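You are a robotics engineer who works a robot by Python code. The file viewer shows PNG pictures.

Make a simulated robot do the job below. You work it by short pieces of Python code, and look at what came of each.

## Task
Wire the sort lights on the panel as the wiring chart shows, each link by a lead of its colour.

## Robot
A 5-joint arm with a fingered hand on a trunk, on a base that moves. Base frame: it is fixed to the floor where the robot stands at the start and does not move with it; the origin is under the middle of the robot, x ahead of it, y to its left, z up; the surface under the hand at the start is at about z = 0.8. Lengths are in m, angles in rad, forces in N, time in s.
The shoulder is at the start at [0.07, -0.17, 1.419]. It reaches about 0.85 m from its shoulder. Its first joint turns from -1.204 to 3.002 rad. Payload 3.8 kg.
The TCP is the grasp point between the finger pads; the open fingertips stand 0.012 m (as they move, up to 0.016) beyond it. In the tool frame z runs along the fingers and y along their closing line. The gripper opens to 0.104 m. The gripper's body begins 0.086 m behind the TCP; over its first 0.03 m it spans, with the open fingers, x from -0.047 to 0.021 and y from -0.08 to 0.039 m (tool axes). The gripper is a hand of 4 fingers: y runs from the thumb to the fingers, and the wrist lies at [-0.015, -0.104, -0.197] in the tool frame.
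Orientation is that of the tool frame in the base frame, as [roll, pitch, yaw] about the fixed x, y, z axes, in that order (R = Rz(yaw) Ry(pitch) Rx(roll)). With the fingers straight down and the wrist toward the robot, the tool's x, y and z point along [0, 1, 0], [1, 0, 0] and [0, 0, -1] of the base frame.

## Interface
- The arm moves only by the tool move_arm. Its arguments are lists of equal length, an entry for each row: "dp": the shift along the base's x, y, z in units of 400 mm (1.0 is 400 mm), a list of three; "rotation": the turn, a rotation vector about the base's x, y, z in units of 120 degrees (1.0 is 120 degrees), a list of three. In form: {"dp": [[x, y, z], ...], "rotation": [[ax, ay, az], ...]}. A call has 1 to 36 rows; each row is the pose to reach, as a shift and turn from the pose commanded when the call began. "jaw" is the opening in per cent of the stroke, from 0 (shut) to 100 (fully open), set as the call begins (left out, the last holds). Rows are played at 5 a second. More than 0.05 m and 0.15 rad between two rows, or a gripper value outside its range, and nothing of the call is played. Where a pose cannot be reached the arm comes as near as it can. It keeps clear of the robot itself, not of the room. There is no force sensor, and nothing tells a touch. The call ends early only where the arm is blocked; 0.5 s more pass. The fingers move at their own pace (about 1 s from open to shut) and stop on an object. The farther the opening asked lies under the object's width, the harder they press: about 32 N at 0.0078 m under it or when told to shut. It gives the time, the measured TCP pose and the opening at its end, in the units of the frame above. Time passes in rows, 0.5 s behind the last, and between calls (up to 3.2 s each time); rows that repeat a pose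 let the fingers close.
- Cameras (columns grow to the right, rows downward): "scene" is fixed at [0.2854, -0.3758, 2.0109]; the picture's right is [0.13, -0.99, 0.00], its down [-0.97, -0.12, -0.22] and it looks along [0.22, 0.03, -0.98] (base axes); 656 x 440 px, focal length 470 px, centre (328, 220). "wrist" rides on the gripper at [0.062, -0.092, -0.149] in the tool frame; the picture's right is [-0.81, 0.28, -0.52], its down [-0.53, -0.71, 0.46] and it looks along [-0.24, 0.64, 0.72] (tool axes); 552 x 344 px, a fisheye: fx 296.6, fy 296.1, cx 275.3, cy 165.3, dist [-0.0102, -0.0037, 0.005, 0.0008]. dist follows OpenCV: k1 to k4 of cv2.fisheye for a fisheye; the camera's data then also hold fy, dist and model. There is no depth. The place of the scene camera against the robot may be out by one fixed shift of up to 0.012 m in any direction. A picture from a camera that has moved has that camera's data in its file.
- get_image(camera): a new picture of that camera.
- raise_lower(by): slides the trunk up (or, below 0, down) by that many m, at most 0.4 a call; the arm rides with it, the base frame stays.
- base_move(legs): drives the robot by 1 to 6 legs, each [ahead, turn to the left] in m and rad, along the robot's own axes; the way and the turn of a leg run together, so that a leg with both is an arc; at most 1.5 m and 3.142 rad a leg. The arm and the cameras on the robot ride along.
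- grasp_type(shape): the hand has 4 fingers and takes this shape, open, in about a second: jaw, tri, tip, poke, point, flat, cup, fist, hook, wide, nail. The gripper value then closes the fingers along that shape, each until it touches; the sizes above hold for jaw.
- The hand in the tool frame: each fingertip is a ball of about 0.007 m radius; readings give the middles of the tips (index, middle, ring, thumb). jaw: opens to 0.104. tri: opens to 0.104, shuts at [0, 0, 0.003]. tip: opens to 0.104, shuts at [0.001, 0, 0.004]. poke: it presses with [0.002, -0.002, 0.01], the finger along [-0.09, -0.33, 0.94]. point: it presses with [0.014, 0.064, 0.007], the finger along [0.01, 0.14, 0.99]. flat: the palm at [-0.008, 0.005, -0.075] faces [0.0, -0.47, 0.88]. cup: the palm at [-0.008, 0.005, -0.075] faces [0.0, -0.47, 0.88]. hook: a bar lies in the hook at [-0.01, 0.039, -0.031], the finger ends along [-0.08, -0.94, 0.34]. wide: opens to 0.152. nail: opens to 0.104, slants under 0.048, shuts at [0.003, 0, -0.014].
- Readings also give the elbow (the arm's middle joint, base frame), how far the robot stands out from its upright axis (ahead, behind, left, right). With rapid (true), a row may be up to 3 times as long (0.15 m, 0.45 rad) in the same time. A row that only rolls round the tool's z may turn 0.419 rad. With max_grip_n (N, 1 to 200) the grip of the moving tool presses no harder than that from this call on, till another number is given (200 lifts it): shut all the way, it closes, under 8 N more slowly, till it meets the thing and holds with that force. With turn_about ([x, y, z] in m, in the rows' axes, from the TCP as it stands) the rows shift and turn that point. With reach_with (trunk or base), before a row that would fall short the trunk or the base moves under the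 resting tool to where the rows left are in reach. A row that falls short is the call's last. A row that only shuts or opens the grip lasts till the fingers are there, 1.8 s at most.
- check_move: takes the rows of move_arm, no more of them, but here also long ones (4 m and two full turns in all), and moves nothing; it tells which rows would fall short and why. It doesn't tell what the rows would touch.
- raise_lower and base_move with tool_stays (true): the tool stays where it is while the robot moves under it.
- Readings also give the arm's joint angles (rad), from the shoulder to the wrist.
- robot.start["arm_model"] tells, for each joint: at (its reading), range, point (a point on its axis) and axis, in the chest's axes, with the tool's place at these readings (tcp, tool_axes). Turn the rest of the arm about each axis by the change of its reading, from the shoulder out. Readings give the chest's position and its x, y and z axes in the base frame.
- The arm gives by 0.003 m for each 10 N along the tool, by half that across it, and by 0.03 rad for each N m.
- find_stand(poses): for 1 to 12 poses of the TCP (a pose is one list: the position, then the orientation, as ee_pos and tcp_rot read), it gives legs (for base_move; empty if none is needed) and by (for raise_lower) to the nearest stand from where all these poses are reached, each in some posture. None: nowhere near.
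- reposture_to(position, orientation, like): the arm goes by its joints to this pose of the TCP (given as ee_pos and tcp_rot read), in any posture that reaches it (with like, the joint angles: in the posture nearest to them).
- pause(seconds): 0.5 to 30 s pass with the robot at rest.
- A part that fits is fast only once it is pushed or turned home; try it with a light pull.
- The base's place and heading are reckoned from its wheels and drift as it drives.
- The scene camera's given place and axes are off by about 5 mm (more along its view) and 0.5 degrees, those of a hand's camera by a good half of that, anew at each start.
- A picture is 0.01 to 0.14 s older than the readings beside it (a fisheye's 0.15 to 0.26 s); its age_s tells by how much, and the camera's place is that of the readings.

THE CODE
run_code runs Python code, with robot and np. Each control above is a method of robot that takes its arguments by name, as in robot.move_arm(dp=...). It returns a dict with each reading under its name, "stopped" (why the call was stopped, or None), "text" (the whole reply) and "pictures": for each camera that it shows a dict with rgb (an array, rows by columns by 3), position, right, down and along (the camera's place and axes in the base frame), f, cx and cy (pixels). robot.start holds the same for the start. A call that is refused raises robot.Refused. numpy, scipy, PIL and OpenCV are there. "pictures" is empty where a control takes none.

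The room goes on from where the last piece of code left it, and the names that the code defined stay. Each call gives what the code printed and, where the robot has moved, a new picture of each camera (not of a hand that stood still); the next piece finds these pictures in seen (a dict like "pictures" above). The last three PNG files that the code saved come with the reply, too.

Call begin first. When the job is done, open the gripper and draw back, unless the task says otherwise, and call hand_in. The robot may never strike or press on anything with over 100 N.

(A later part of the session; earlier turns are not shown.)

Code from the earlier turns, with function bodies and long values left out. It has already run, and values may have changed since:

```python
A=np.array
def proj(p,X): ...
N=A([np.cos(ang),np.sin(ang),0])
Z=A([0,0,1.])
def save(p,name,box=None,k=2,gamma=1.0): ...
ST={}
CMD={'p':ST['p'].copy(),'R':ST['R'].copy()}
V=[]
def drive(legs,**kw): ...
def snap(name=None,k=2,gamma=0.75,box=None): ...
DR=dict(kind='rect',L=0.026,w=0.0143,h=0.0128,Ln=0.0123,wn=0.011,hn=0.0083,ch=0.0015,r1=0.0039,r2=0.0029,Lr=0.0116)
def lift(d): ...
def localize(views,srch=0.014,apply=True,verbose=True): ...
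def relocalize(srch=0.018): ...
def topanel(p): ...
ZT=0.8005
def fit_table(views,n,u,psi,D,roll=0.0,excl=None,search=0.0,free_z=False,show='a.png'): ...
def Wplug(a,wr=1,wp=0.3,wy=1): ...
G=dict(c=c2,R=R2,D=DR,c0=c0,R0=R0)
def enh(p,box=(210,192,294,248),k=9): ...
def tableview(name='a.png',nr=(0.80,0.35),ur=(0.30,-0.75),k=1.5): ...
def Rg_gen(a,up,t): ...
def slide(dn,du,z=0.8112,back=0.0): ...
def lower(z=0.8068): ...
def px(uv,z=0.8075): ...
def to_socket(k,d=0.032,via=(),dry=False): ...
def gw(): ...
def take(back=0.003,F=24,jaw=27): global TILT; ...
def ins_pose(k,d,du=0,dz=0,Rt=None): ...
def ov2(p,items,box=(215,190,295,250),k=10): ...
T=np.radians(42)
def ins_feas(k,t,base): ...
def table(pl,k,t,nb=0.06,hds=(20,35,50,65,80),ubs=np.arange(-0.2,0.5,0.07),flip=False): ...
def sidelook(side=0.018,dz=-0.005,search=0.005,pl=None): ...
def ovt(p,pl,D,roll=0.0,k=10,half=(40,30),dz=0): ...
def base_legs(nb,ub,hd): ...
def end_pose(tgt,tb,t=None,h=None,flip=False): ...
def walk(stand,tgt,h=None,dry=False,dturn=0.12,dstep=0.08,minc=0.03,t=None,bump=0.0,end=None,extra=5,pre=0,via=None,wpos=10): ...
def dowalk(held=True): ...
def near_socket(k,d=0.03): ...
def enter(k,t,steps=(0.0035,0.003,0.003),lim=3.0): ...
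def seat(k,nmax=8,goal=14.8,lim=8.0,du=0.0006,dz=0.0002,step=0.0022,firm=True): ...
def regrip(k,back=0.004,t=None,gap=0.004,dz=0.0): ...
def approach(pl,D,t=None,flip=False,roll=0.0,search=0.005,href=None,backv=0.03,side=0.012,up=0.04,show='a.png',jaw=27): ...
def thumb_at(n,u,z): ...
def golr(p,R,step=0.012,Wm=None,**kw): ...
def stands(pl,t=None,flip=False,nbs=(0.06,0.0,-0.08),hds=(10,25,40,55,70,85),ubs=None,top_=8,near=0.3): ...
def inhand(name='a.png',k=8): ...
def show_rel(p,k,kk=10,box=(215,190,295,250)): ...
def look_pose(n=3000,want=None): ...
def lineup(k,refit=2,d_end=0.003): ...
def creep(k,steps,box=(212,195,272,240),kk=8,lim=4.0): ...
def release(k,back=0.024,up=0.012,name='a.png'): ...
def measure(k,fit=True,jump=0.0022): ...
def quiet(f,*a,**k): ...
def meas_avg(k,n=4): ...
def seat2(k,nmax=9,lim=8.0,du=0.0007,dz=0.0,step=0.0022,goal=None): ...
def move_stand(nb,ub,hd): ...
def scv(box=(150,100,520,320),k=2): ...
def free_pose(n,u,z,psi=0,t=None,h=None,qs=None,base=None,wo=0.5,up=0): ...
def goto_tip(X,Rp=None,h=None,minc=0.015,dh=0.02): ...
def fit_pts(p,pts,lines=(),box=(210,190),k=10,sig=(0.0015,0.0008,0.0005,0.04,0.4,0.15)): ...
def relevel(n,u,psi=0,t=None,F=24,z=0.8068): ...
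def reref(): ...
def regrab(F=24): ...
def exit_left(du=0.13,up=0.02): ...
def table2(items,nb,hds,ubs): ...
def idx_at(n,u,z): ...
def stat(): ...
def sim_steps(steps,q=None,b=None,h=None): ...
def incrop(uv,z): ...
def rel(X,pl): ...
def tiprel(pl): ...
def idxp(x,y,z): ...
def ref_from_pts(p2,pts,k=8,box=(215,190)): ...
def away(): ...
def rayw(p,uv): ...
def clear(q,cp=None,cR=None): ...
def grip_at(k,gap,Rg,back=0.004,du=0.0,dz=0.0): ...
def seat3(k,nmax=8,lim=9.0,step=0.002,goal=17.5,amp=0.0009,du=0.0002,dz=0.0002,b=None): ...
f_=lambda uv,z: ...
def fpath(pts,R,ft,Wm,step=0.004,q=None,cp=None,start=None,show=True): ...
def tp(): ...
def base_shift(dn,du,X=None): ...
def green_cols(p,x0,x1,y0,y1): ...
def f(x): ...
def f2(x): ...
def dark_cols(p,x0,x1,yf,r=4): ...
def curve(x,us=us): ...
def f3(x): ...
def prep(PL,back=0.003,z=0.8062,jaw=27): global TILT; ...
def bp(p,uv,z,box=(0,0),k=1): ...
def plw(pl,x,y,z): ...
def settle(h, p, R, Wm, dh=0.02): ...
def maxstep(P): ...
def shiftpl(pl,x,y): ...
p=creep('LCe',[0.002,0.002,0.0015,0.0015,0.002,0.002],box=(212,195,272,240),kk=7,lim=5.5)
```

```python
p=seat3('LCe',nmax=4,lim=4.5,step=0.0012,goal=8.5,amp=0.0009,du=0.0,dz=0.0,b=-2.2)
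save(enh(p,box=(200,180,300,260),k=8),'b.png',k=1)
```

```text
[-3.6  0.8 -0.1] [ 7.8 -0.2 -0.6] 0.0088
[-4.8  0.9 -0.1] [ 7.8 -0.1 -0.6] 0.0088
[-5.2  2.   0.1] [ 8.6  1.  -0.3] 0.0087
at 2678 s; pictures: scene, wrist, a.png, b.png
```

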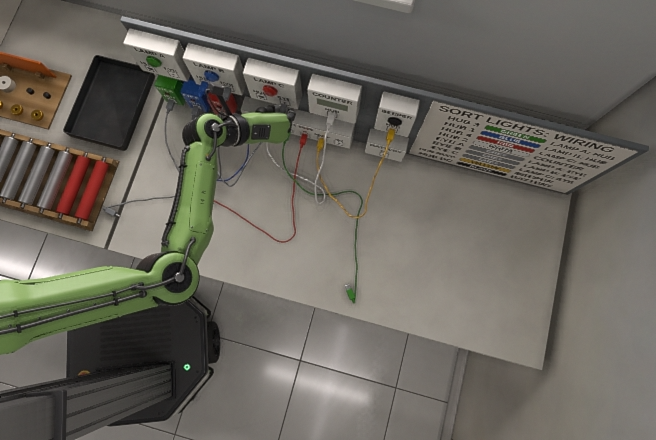

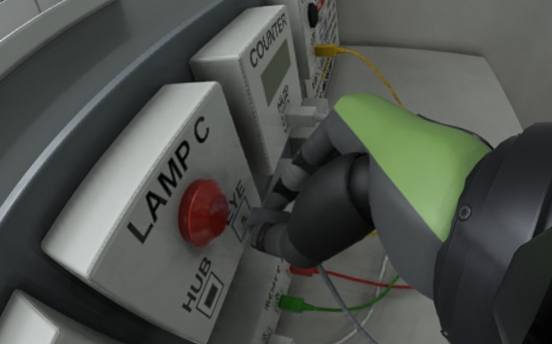

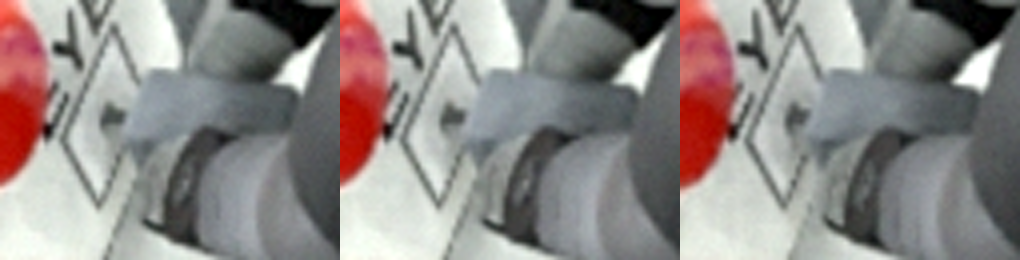

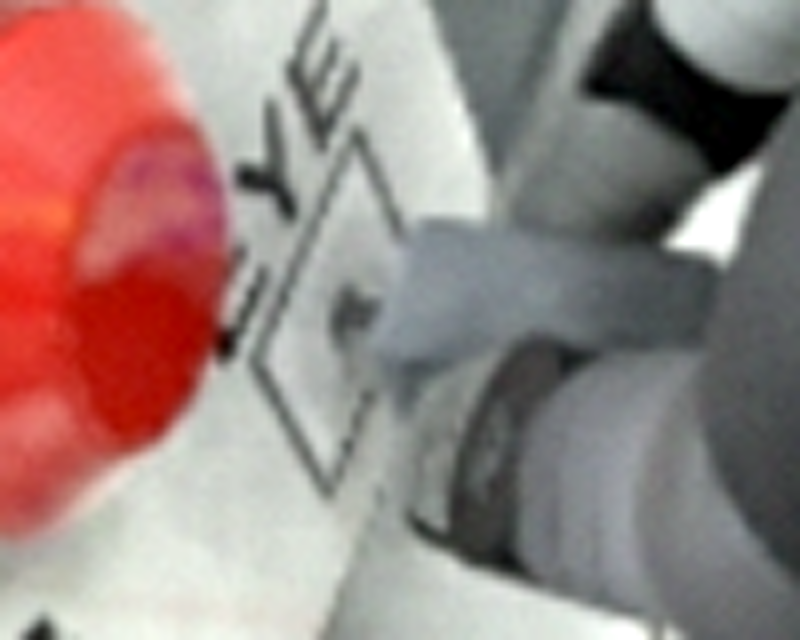

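```python
g=regrip('LCe',gap=0.0058); print(g)
p=snap(); save(enh(p,box=(190,160,320,270),k=6),'a.png',k=1)
```

```text
seen ['LCh'] shift [-0.5  1.3 -0.3]
LCe gap mm 5.8 off [ 0. -0.] pitch,yaw [0.  0.1] cost 0.19
regripped 0.0086 [-2.7  0.2  0.4] (array([ 8.6, -0.5, -0.3]), array([0.7, 0.1, 0.1]))
0.005810947106873763
at 2685 s; pictures: scene, wrist, b.png, a.png
```

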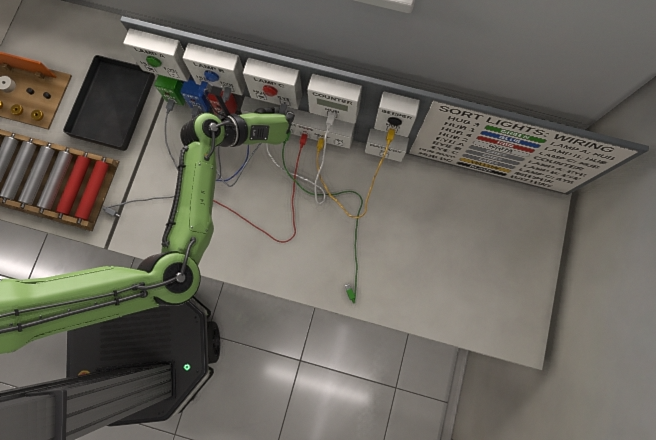

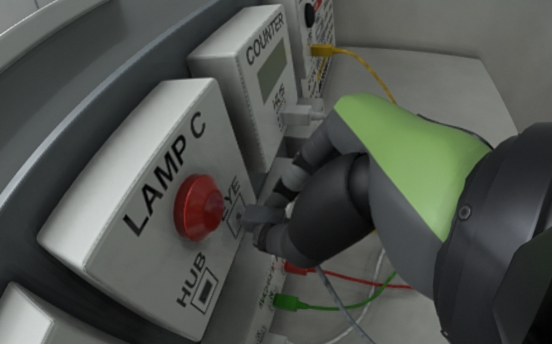

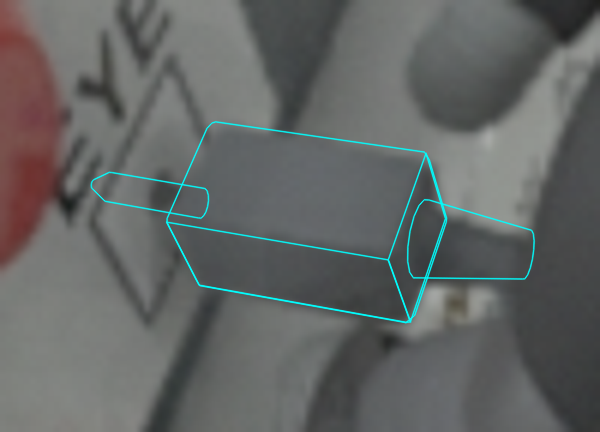

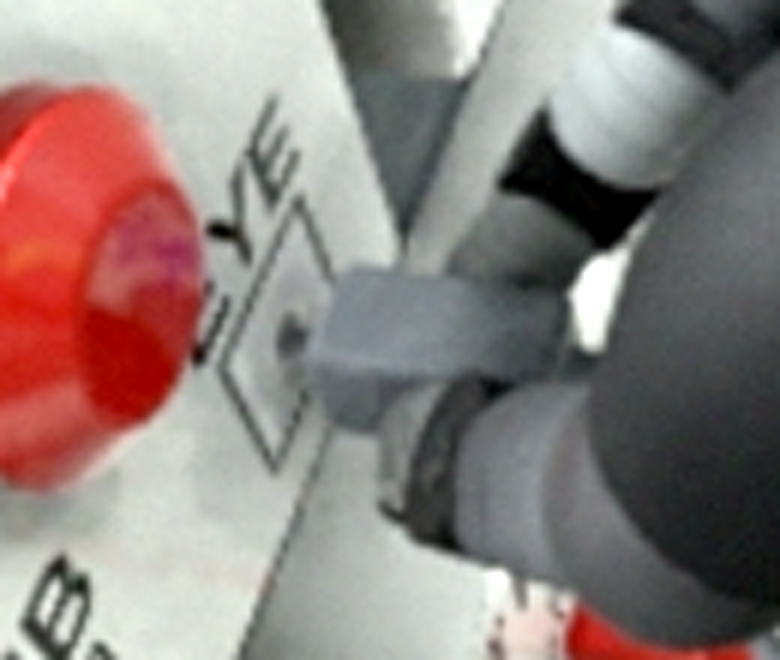

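```python
p=seat3('LCe',nmax=8,lim=9.0,goal=17.5)
save(enh(p,box=(190,160,320,270),k=6),'b.png',k=1)
```

```text
[-4.3 -0.4  0.2] [ 9.  -0.8 -0.3] 0.0086
[-6.   0.2 -0.8] [ 9.3  0.  -1.2] 0.0066
[-7.5 -0.2 -0.7] [ 9.7 -0.2 -1. ] 0.0066
[-7.8  0.3 -1.2] [11.5  0.4 -1.3] 0.0069
[-6.2  0.   0.7] [15.1  0.6  0.8] 0.0071
[-7.7 -0.   0.4] [15.6  0.8  0.7] 0.0071
[-8.8  0.7 -0.9] [16.5  1.6 -0.5] 0.0071
[-10.9   0.4  -0.3] [16.4  1.4  0.1] 0.0078
at 2694 s; pictures: scene, wrist, a.png, b.png
```

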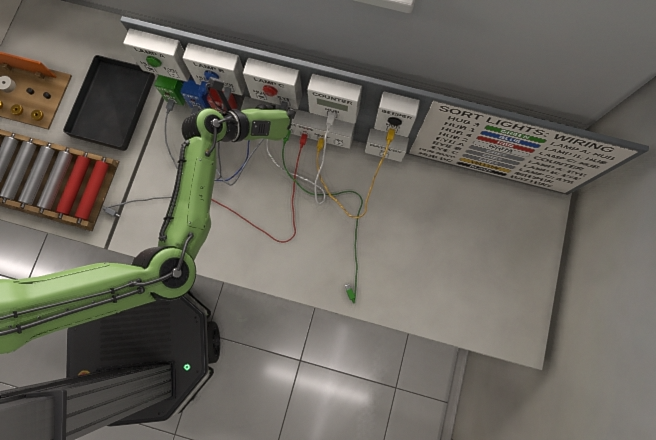

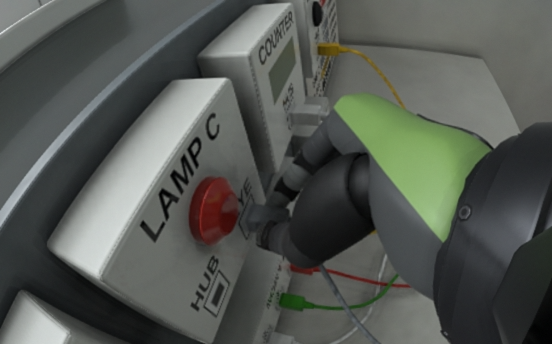

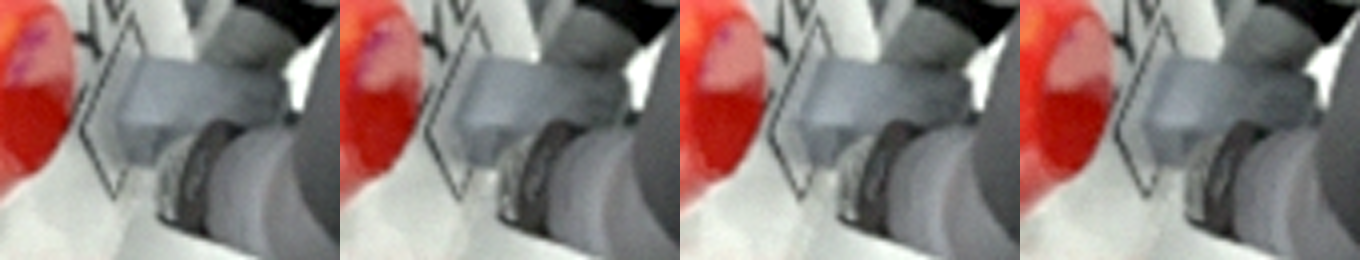

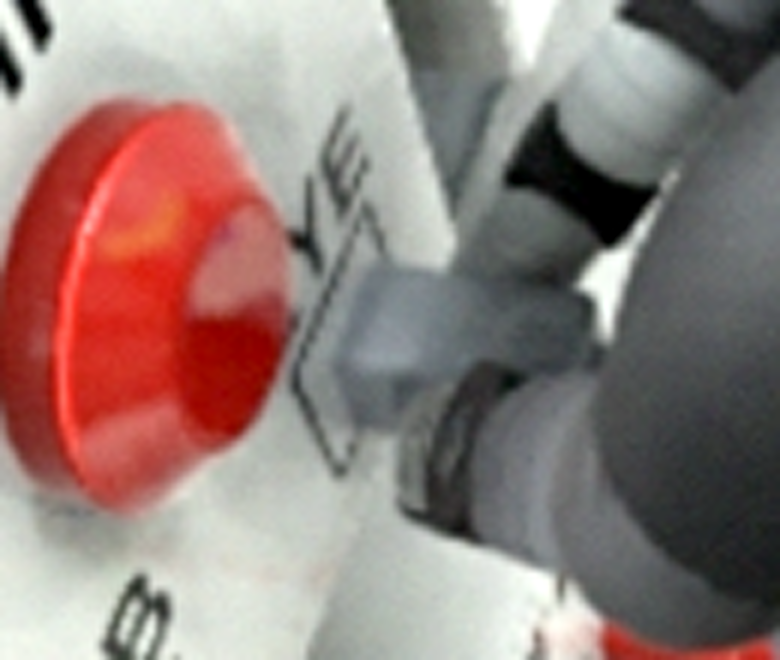

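```python
p,x=release('LCe'); print(x)
```

```text
unloaded [-1.4  1.  -0.4]
 seen ['LCh'] shift [ 0.1 -0.5  0.1]
LCe gap mm 0.3 off [-0.1  0.1] pitch,yaw [0.2 0.3] cost 0.21
[ 0.0003 -0.0001  0.0001  0.0026  0.006 ]
at 2699 s; pictures: scene, wrist, a.png, b.png
```

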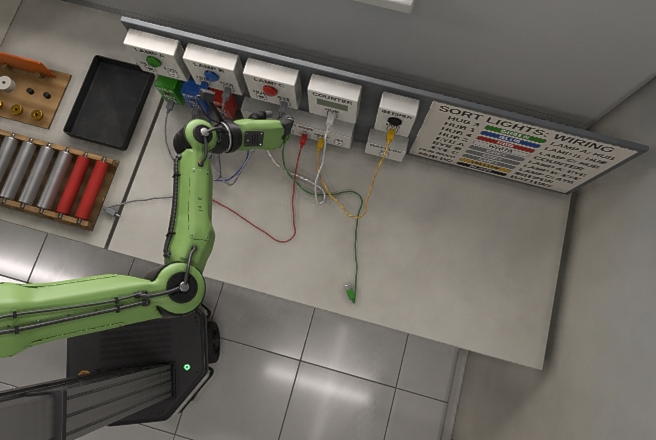

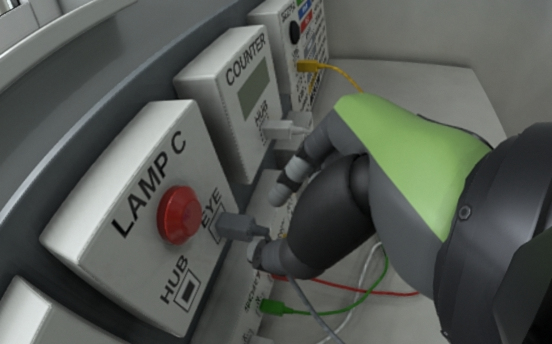

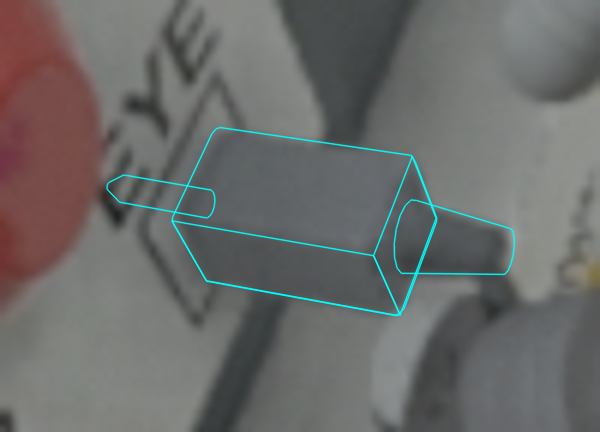

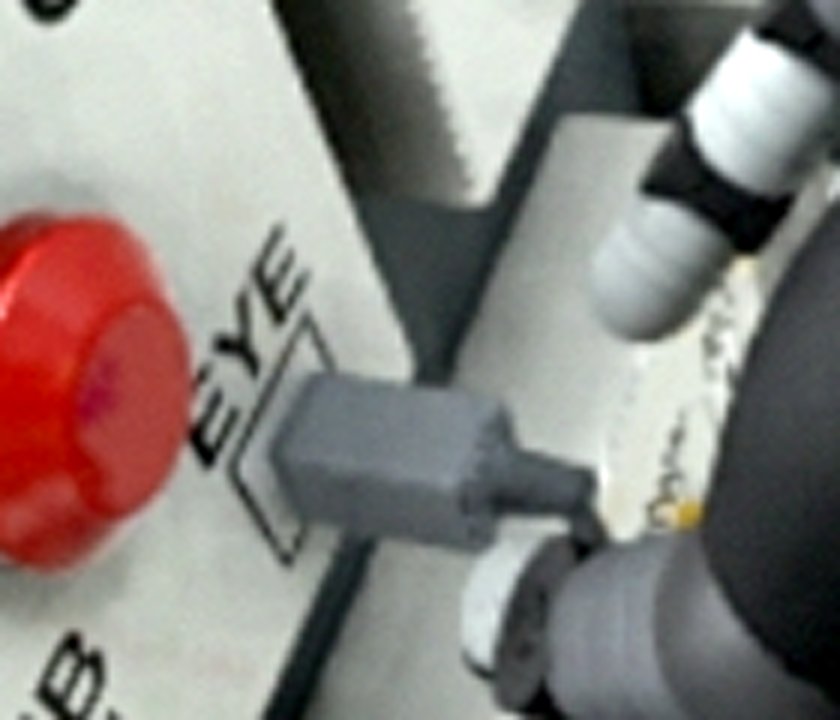

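```python
golr(CMD['p']+0.015*Z,CMD['R'],Wm=Wplug(N,1,1,1)); print(away()); stat(); sc=tableview('a.png',nr=(0.80,0.40),ur=(0.36,-0.28),k=2)
```

```text
True
tool [0.468 0.259 1.118] base [0.06  0.309 1.45 ] 20.6 gw 0.0286
at 2710 s; pictures: scene, wrist, a.png
```

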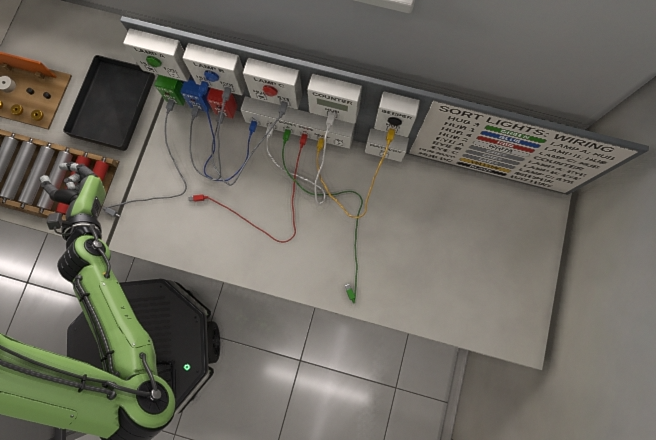

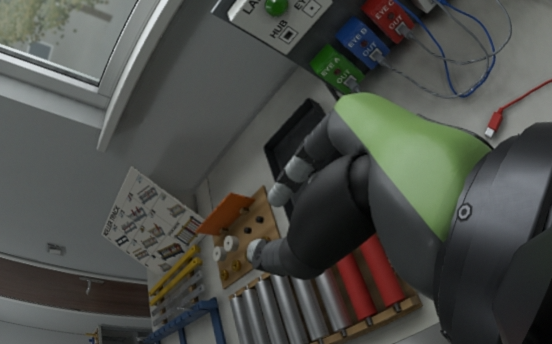

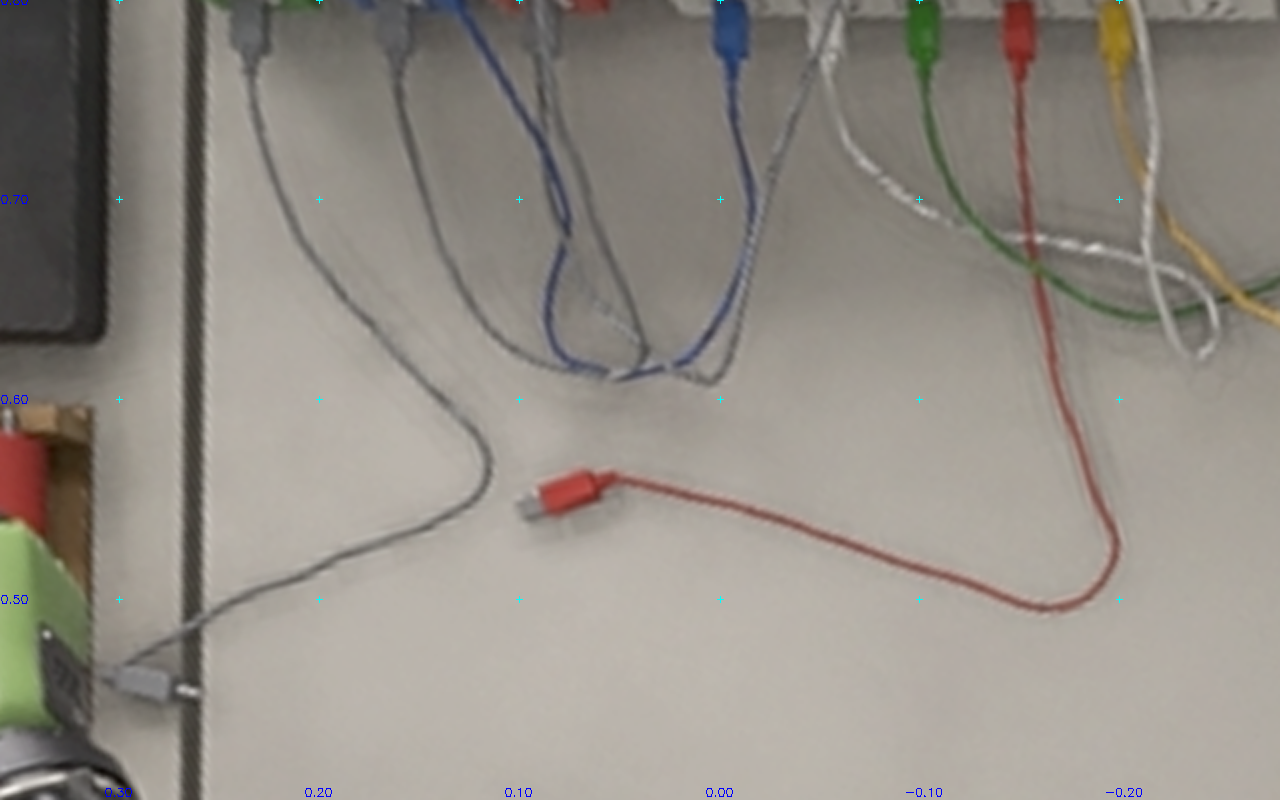

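```python
table((0.554,0.075,110),'LCh',T,nb=0.06,hds=(20,28,36,44),ubs=(0.22,0.31,0.38,0.45))
```

```text
20 0.22 h 1.14 q [-0.74, 1.63, 1.87, 0.26, 2.14] e [0, 0, 0] | h 1.17 q [0.58, 0.76, 1.85, -1.89, 1.89] e [4, 0, 4]
20 0.31 h 1.18 q [-0.8, 1.54, 1.57, 0.56, 2.03] e [0, 0, 0] | h 1.31 q [0.22, 0.86, 1.62, -1.46, 2.15] e [0, 0, 0]
20 0.38 h 1.18 q [-0.82, 1.51, 1.34, 0.8, 2.0] e [0, 0, 0] | h 1.39 q [0.14, 0.87, 1.33, -1.11, 2.21] e [0, 0, 0]
20 0.45 h 1.16 q [-0.81, 1.51, 1.08, 1.06, 2.0] e [0, 0, 0] | h 1.44 q [0.21, 0.86, 0.95, -0.79, 2.16] e [0, 0, 0]
28 0.22 h 1.22 q [-0.81, 1.39, 1.72, 0.32, 1.98] e [0, 0, 0] | h 1.31 q [0.12, 0.91, 1.78, -1.66, 2.31] e [0, 0, 0]
28 0.31 h 1.24 q [-0.84, 1.34, 1.42, 0.63, 1.92] e [0, 0, 0] | h 1.42 q [-0.06, 0.93, 1.45, -1.22, 2.46] e [0, 0, 0]
28 0.38 h 1.23 q [-0.85, 1.33, 1.17, 0.88, 1.91] e [0, 0, 0] | h 1.46 q [-0.06, 0.93, 1.16, -0.93, 2.46] e [0, 0, 0]
28 0.45 h 1.20 q [-0.84, 1.35, 0.9, 1.15, 1.92] e [0, 0, 0] | h 1.48 q [0.04, 0.93, 0.8, -0.64, 2.38] e [-1, 0, 0]
36 0.22 h 1.27 q [-0.84, 1.19, 1.54, 0.42, 1.86] e [0, 0, 0] | h 1.42 q [-0.17, 0.95, 1.59, -1.41, 2.63] e [0, 0, 0]
36 0.31 h 1.29 q [-0.85, 1.16, 1.23, 0.73, 1.83] e [0, 0, 0] | h 1.48 q [-0.25, 0.96, 1.28, -1.05, 2.7] e [0, 0, 0]
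36 0.38 h 1.27 q [-0.85, 1.16, 0.97, 0.99, 1.84] e [0, 0, 0] | h 1.48 q [-0.3, 1.01, 1.09, -0.84, 2.75] e [-1, -2, 0]
36 0.45 h 1.23 q [-0.83, 1.19, 0.68, 1.27, 1.87] e [0, 0, 0] | h 1.48 q [-0.25, 1.02, 0.8, -0.58, 2.71] e [-2, -2, 0]
44 0.22 h 1.33 q [-0.82, 1.0, 1.32, 0.55, 1.78] e [0, 0, 0] | h 1.48 q [-0.36, 0.97, 1.42, -1.25, 2.87] e [0, 0, 0]
44 0.31 h 1.32 q [-0.82, 1.0, 1.0, 0.86, 1.77] e [0, 0, 0] | h 1.48 q [-0.49, 1.05, 1.26, -1.07, 2.95] e [-6, -1, 0]
44 0.38 h 1.30 q [-0.81, 1.02, 0.73, 1.13, 1.8] e [0, 0, 0] | h 1.48 q [-0.52, 1.07, 1.06, -0.89, 2.95] e [-8, 0, 0]
44 0.45 h 1.24 q [-0.8, 1.07, 0.41, 1.45, 1.85] e [0, 0, 0] | h 1.48 q [-0.5, 1.06, 0.75, -0.54, 2.95] e [-5, -2, 2]
at 2710 s; pictures: none, as the robot has not moved
```

```python
drive([[0.0,np.radians(5.5)]]); print(relocalize()); stat()
pl=approach((0.554,0.075,110),DR,backv=0.03,jaw=26,search=0.008); print(pl); stat()
```

```text
loc ['LAh', 'LCh'] shift mm [ 1.2 -0.1  0.3] yaw deg -0.31 rms 0.01 sig [0.7 0.6 0.6 2.4]
loc ['LAh', 'LCh'] shift mm [ 0.  -0.   0.3] yaw deg -0.01 rms 0.01 sig [0.7 0.6 0.6 2.4]
[ 0.     -0.      0.0003 -0.0001 -0.      0.     -0.      0.0001  0.0001  0.    ]
tool [0.616 0.22  1.096] base [0.057 0.305 1.45 ] 26.3 gw 0.0286
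h 1.224 [-0.83  1.39  1.46  0.6   1.95] err deg [ 0. -0.  0.]
plug [0.5473 0.0834 0.8074] 115.0 cost 0.25
(np.float64(0.5472889552994058), np.float64(0.08340831478479624), np.float64(114.9933535865582))
tool [0.554 0.038 0.85 ] base [0.057 0.305 1.226] 26.3 gw 0.0268
at 2722 s; pictures: scene, wrist, a.png
```

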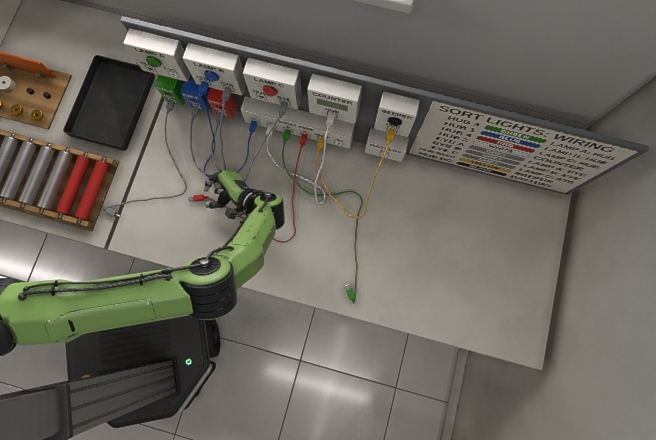

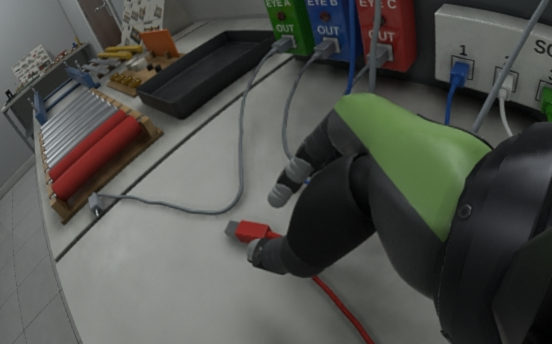

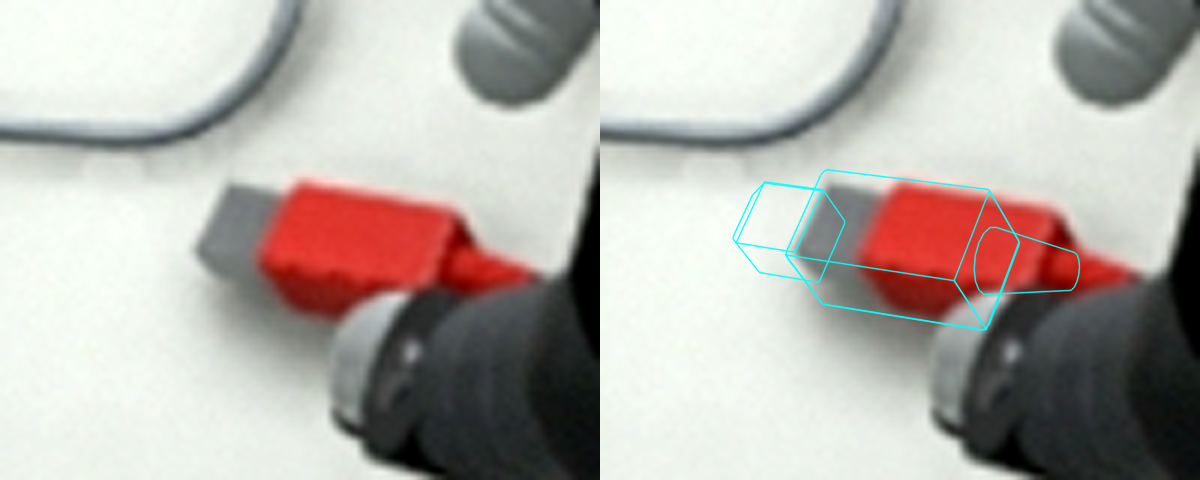

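```python
p=V[-1]; pv=topanel(p); u0=proj(pv,A([pl[0],pl[1],ZT+DR['h']/2]))[0].astype(int); box=A((u0[0]-50,u0[1]-40))
PL=ref_from_pts(p,[('tff',(298,181)),('tfn',(259,262)),('bfn',(294,310)),('trf',(457,208))],k=6,box=box)
pl=fit_table([p],*PL,DR,search=0.001,show=None); G['pl']=pl
save(np.vstack([ovt(p,pl,DR,0,k=6,half=(50,30)),ovt(p,pl,DR,np.pi/2,k=6,half=(50,30))]),'a.png',k=1)
```

```text
[  0.5517   0.0727 111.4705] [-0.4 -0.7 -1.   0.2 -1.   0.4  2.1 -0.1]
plug [0.5513 0.0728 0.8074] 111.7 cost 0.18
at 2722 s; pictures: a.png
```

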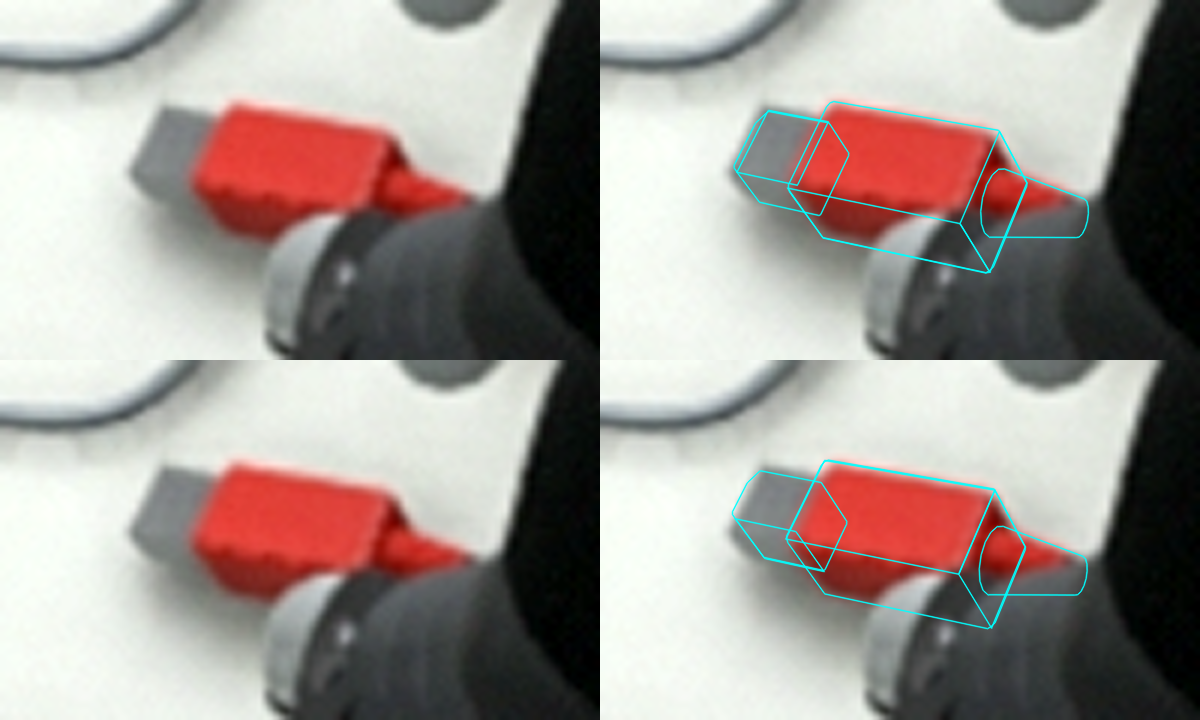

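```python
cl=prep(pl,back=0.003,jaw=26)
```

```text
down: off mm [-1.  -2.   1.9] deg [-0.1  0.9 -0.9] tips z [0.8073 0.8093]
tips rel [array([ -1.7, -20.9]), array([-1.3, 20.7])] z [0.808  0.8093] gw 0.0266
plug [0.5516 0.0743 0.8074] 113.3 cost 0.25
centre [ 3.7  1.  -0.7] [ 0.3 -1.   2.1]
at 2726 s; pictures: scene, wrist, a.png
```

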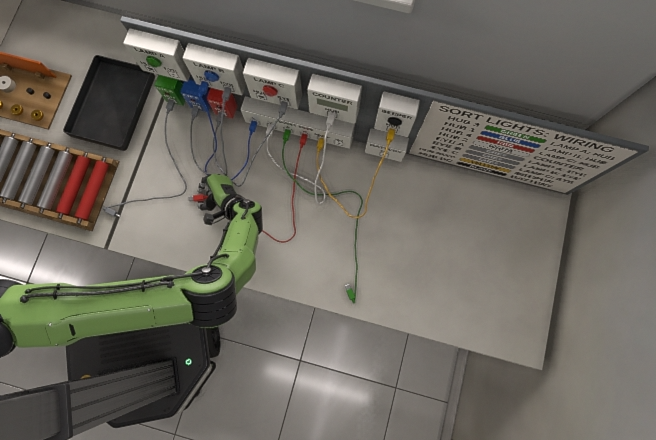

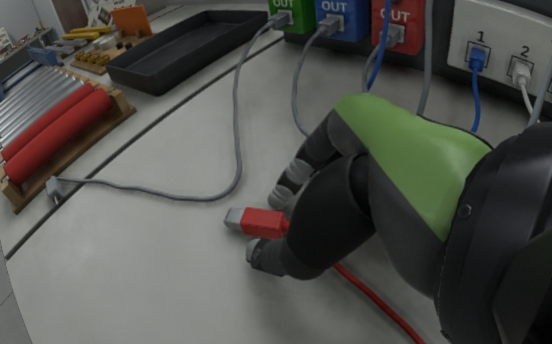

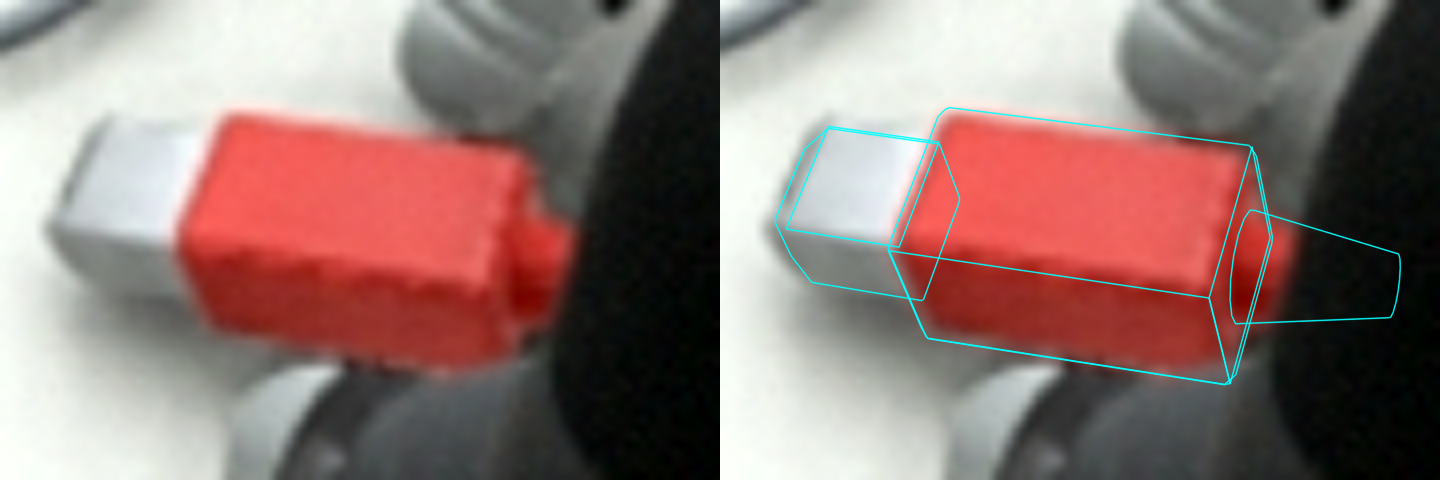

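```python
regrab(); print(gw()); lift(0.025); print(gw()); lift(0.03); p=inhand(); print(gw())
walk(None,(0.60,-0.05,1.04,0),dry=True,extra=9,via=(-0.04,0.0),bump=0.02)
```

```text
grip 0.0211 0.0156 [0.002, 0.0111, 0.0025] [0.0014, -0.0136, 0.0021]
plug [0.5525 0.0739 0.8074] 112.5 cost 0.27
 table: centre [4.8 0.9 1.1] [ 0.3 -1.1  1.6]
0.0097
0.0104
in hand: centre [4.2 0.9 0. ] roll,pitch,yaw [1.  2.4 3. ] tip [29.5  2.3 -1. ] cost 0.31
0.0104
end h 1.45 [-0.63  1.12  1.96 -1.42  2.95] [-0.  1. -0.]
[0, 0] h 1.34 [-0.87, 1.33, 1.5, 0.42, 2.08] [0.55, 0.06, 0.89] psi 101 up -2 c 0.028
[0, 0] h 1.39 [-0.89, 1.27, 1.55, 0.22, 2.23] [0.54, 0.04, 0.92] psi 87 up -3 c 0.050
[0, 0] h 1.43 [-0.9, 1.22, 1.61, 0.0, 2.37] [0.54, 0.03, 0.94] psi 74 up -5 c 0.074
[0, 0] h 1.47 [-0.89, 1.18, 1.68, -0.23, 2.51] [0.54, 0.02, 0.96] psi 60 up -8 c 0.099
[0, 0] h 1.48 [-0.88, 1.16, 1.76, -0.5, 2.64] [0.54, 0.0, 0.98] psi 47 up -10 c 0.127
[0, 0] h 1.48 [-0.84, 1.15, 1.84, -0.77, 2.75] [0.56, -0.01, 1.0] psi 34 up -11 c 0.157
[0, 0] h 1.48 [-0.78, 1.13, 1.89, -1.01, 2.83] [0.57, -0.02, 1.02] psi 22 up -10 c 0.178
[0, 0] h 1.47 [-0.71, 1.12, 1.93, -1.22, 2.9] [0.58, -0.04, 1.03] psi 12 up -7 c 0.182
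[0, 0] h 1.45 [-0.63, 1.12, 1.96, -1.42, 2.95] [0.6, -0.05, 1.04] psi 3 up -3 c 0.174
walk [] NOT OK
at 2730 s; pictures: scene, wrist, a.png
```

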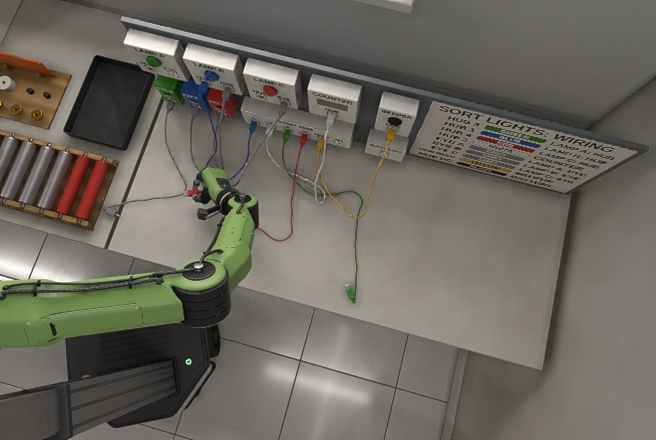

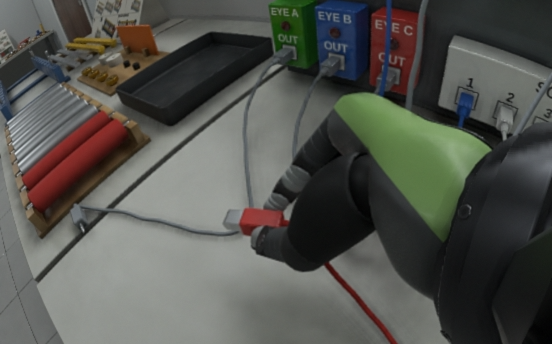

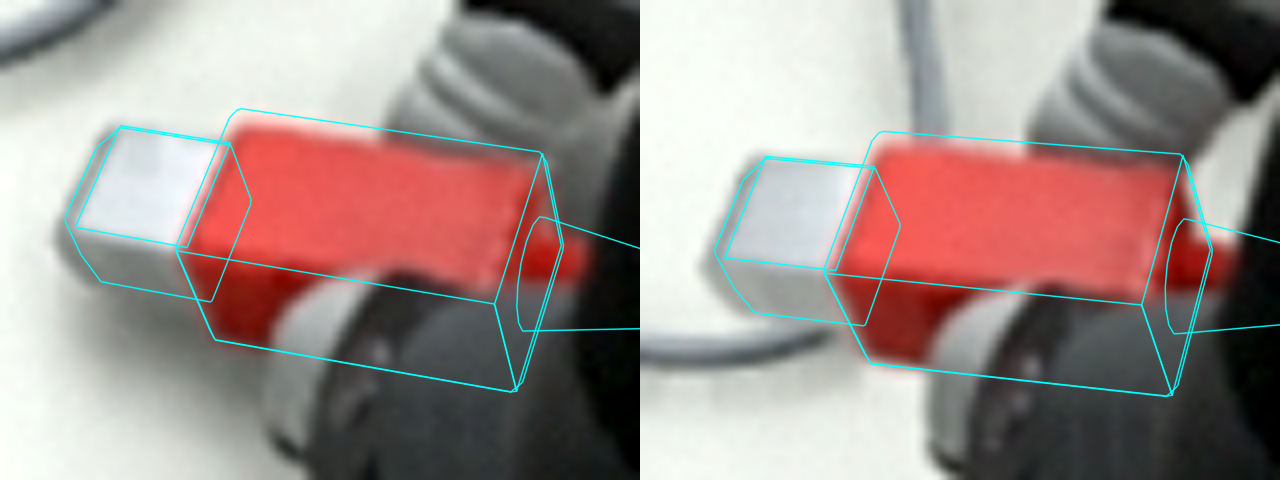

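```python
lift(0.035); print(gw())
ok=walk(None,(0.63,-0.055,1.045,0),dry=True,extra=9,via=(-0.05,0.0),bump=0.03)
if ok:
    print(dowalk()); p=inhand('a.png'); localize([p],0.012); sc=tableview('b.png',nr=(0.80,0.40),ur=(0.36,-0.42),k=1.6)
```

```text
0.0104
end h 1.452 [-0.53  1.09  1.88 -1.38  2.87] [-0. -0. -0.]
[0, 0] h 1.37 [-0.88, 1.34, 1.52, 0.38, 2.09] [0.54, 0.06, 0.92] psi 100 up -3 c 0.060
[0, 0] h 1.43 [-0.91, 1.29, 1.59, 0.15, 2.25] [0.54, 0.04, 0.95] psi 86 up -5 c 0.082
[0, 0] h 1.47 [-0.92, 1.25, 1.67, -0.12, 2.4] [0.54, 0.03, 0.97] psi 72 up -9 c 0.108
[0, 0] h 1.48 [-0.91, 1.24, 1.77, -0.42, 2.54] [0.54, 0.02, 0.99] psi 58 up -13 c 0.137
[0, 0] h 1.48 [-0.88, 1.23, 1.87, -0.73, 2.66] [0.56, 0.01, 1.01] psi 43 up -15 c 0.166
[0, 0] h 1.48 [-0.82, 1.19, 1.92, -0.96, 2.75] [0.57, -0.01, 1.02] psi 30 up -13 c 0.180
[0, 0] h 1.48 [-0.74, 1.14, 1.92, -1.12, 2.81] [0.58, -0.03, 1.03] psi 20 up -10 c 0.174
[0, 0] h 1.47 [-0.64, 1.11, 1.91, -1.25, 2.85] [0.6, -0.04, 1.04] psi 11 up -6 c 0.160
[0, 0] h 1.45 [-0.53, 1.09, 1.88, -1.38, 2.87] [0.63, -0.05, 1.05] psi 3 up -2 c 0.144
walk [] ok
walked [0.057 0.305 1.453] 26.3 tool [ 0.626 -0.055  1.049] gw 0.009
True
in hand: centre [ 4.7  1.5 -0.4] roll,pitch,yaw [-1.5  0.6  3.9] tip [30.   3.3 -0.7] cost 0.46
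loc ['LCh', 'HDC'] shift mm [ 1.4 -0.1 -0.8] yaw deg 0.15 rms 0.07 sig [1.  0.8 1.  3.9]
at 2749 s; pictures: scene, wrist, a.png, b.png
```

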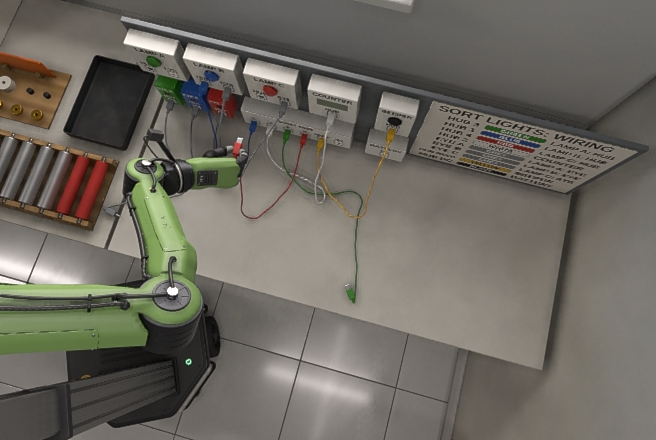

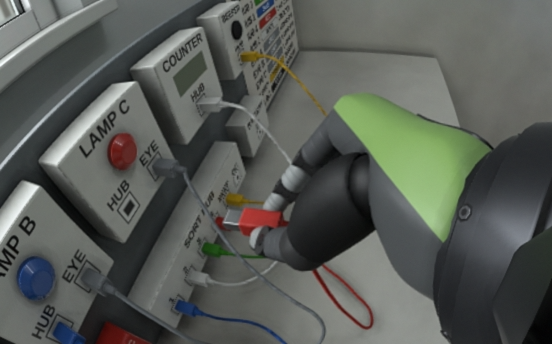

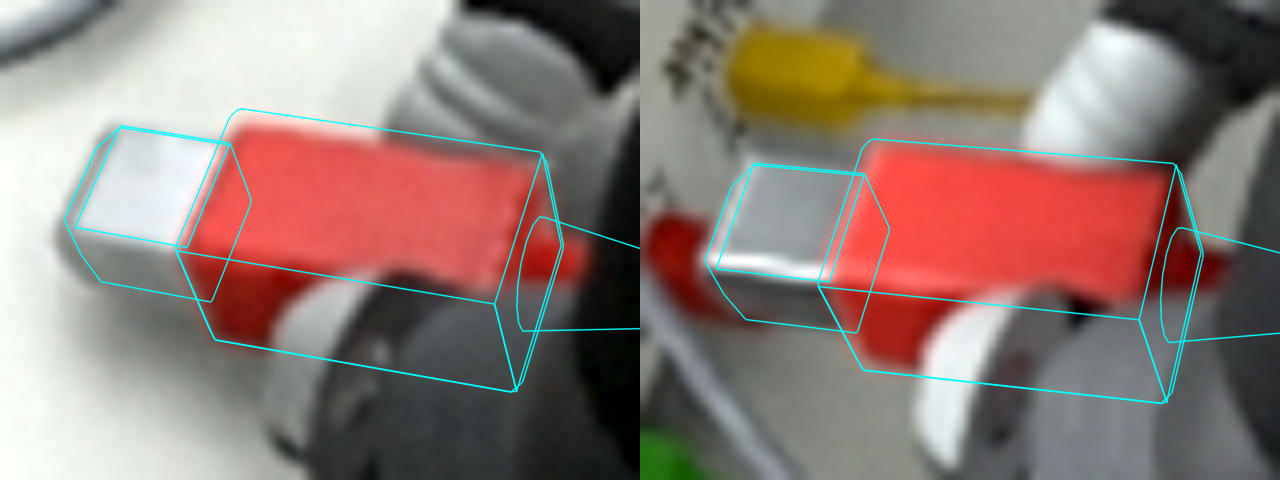

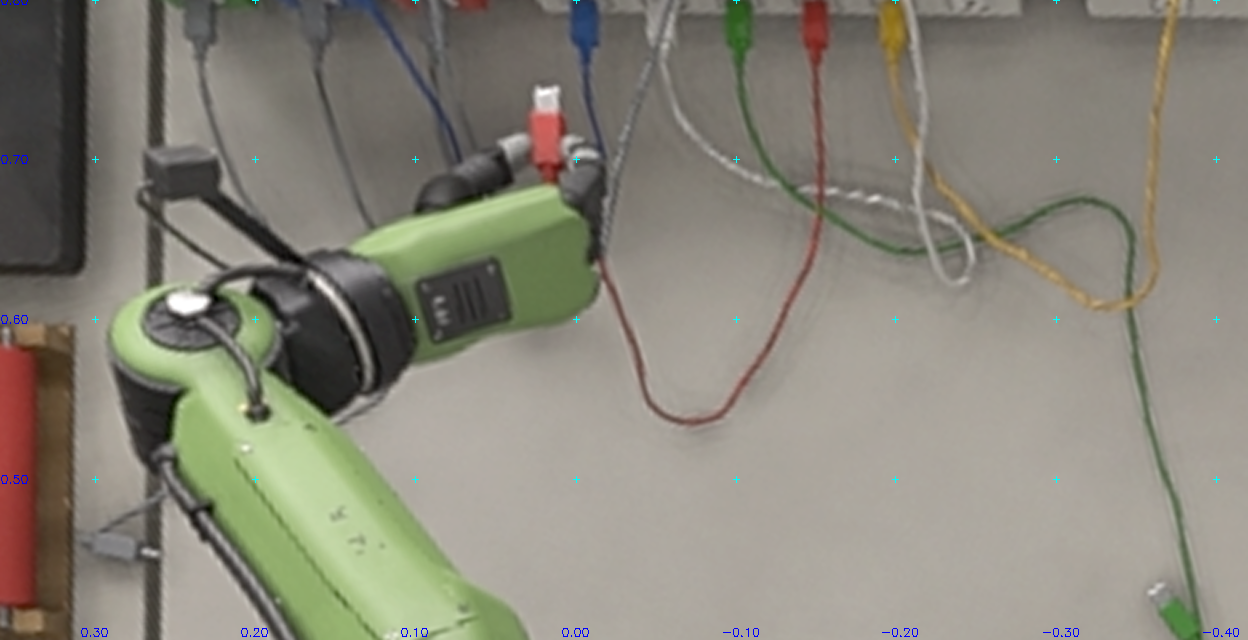

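```python
print(ST['r']['fingertips'][0],ST['r']['fingertips'][3])
print(near_socket('LCh')); p,t,e=lineup('LCh',refit=2,d_end=0.004); print(ST['r']['fingertips'][0],ST['r']['fingertips'][3])
```

```text
[0.0011, 0.0111, 0.0041] [0.0008, -0.0129, 0.0019]
insert h 1.391 [ 0.02  0.91  1.5  -1.34  2.43] [0. 0. 0.]
True
 seen ['LCh'] shift [-1.6 -0.5 -0.3]
in hand: centre [ 5.1  1.3 -0.4] roll,pitch,yaw [-2.   0.4  2.6] tip [30.5  2.5 -0.6] cost 0.2
 tip to socket mm (n,u,z) [-29.6  -0.9   2.6] angles [-2.1 -1.2 -1.9]
 seen ['LCh'] shift [-1.8  0.2 -0.5]
in hand: centre [ 5.2  1.2 -0.5] roll,pitch,yaw [-1.7  1.5  2.2] tip [30.6  2.2 -1.1] cost 0.25
 tip to socket mm (n,u,z) [-12.9  -0.6  -2.3] angles [-1.2  0.2 -1.1]
 seen ['LCh'] shift [-1.7  0.7 -0.6]
 tip to socket mm (n,u,z) [-4.1 -0.2  1.4] angles [-1.   0.3 -1. ]
 seen ['LCh'] shift [-1.7  0.7 -0.6]
[-0.8  0.6  1.3]
[0.0008, 0.0113, 0.0039] [0.0013, -0.0132, 0.0028]
at 2761 s; pictures: scene, wrist, b.png, a.png
```

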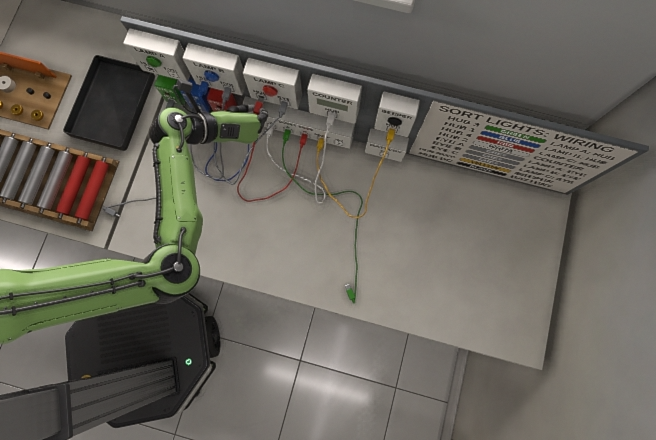

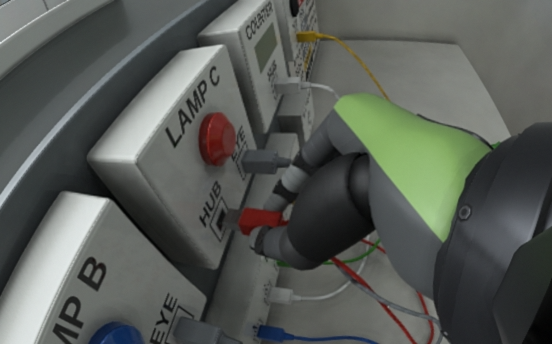

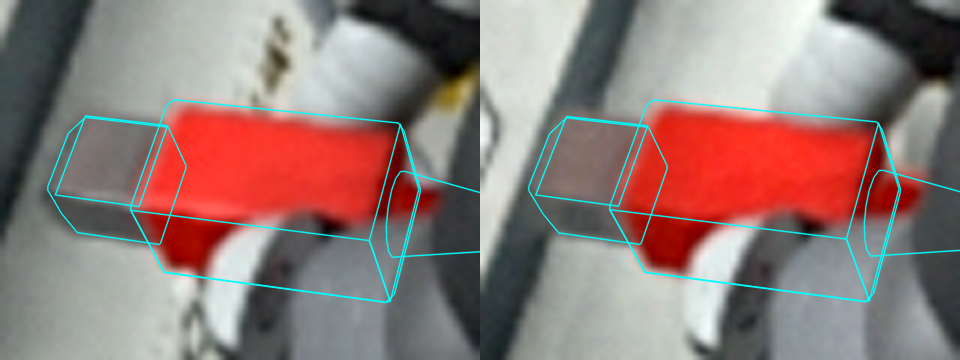

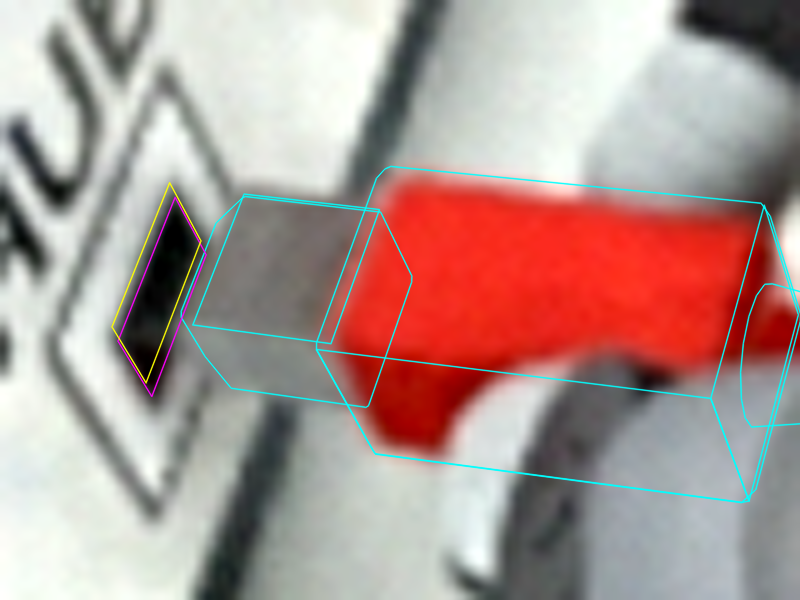

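```python
p=creep('LCh',[(0.001,0,-0.001),0.0015,0.0015,0.002,0.002,0.002],box=(205,190,275,245),kk=6,lim=4.0)
```

```text
[-0.4 -0.8  0.7] (array([-4.5, -0.8, -0.6]), array([-0.7, -0. , -1. ])) 0.0095
[-0.  -0.5  1.6] (array([-2.6, -0.6,  0.4]), array([-0.5, -0.1, -0.9])) 0.0095
[0.  0.5 1.3] (array([-1. ,  0.4,  0. ]), array([-0.5,  0.1, -1. ])) 0.0095
[-0.5  0.5  1.3] (array([0.4, 0.4, 0. ]), array([-0.4,  0.1, -0.9])) 0.0099
[-1.  -0.6  0.8] (array([ 1.9, -0.7, -0.5]), array([-0.3,  0.1, -0.9])) 0.0097
[0.5 2.2 1.3] (array([5.5, 2.2, 0. ]), array([-0.1,  0.3, -0.7])) 0.0086
at 2767 s; pictures: scene, wrist, a.png
```

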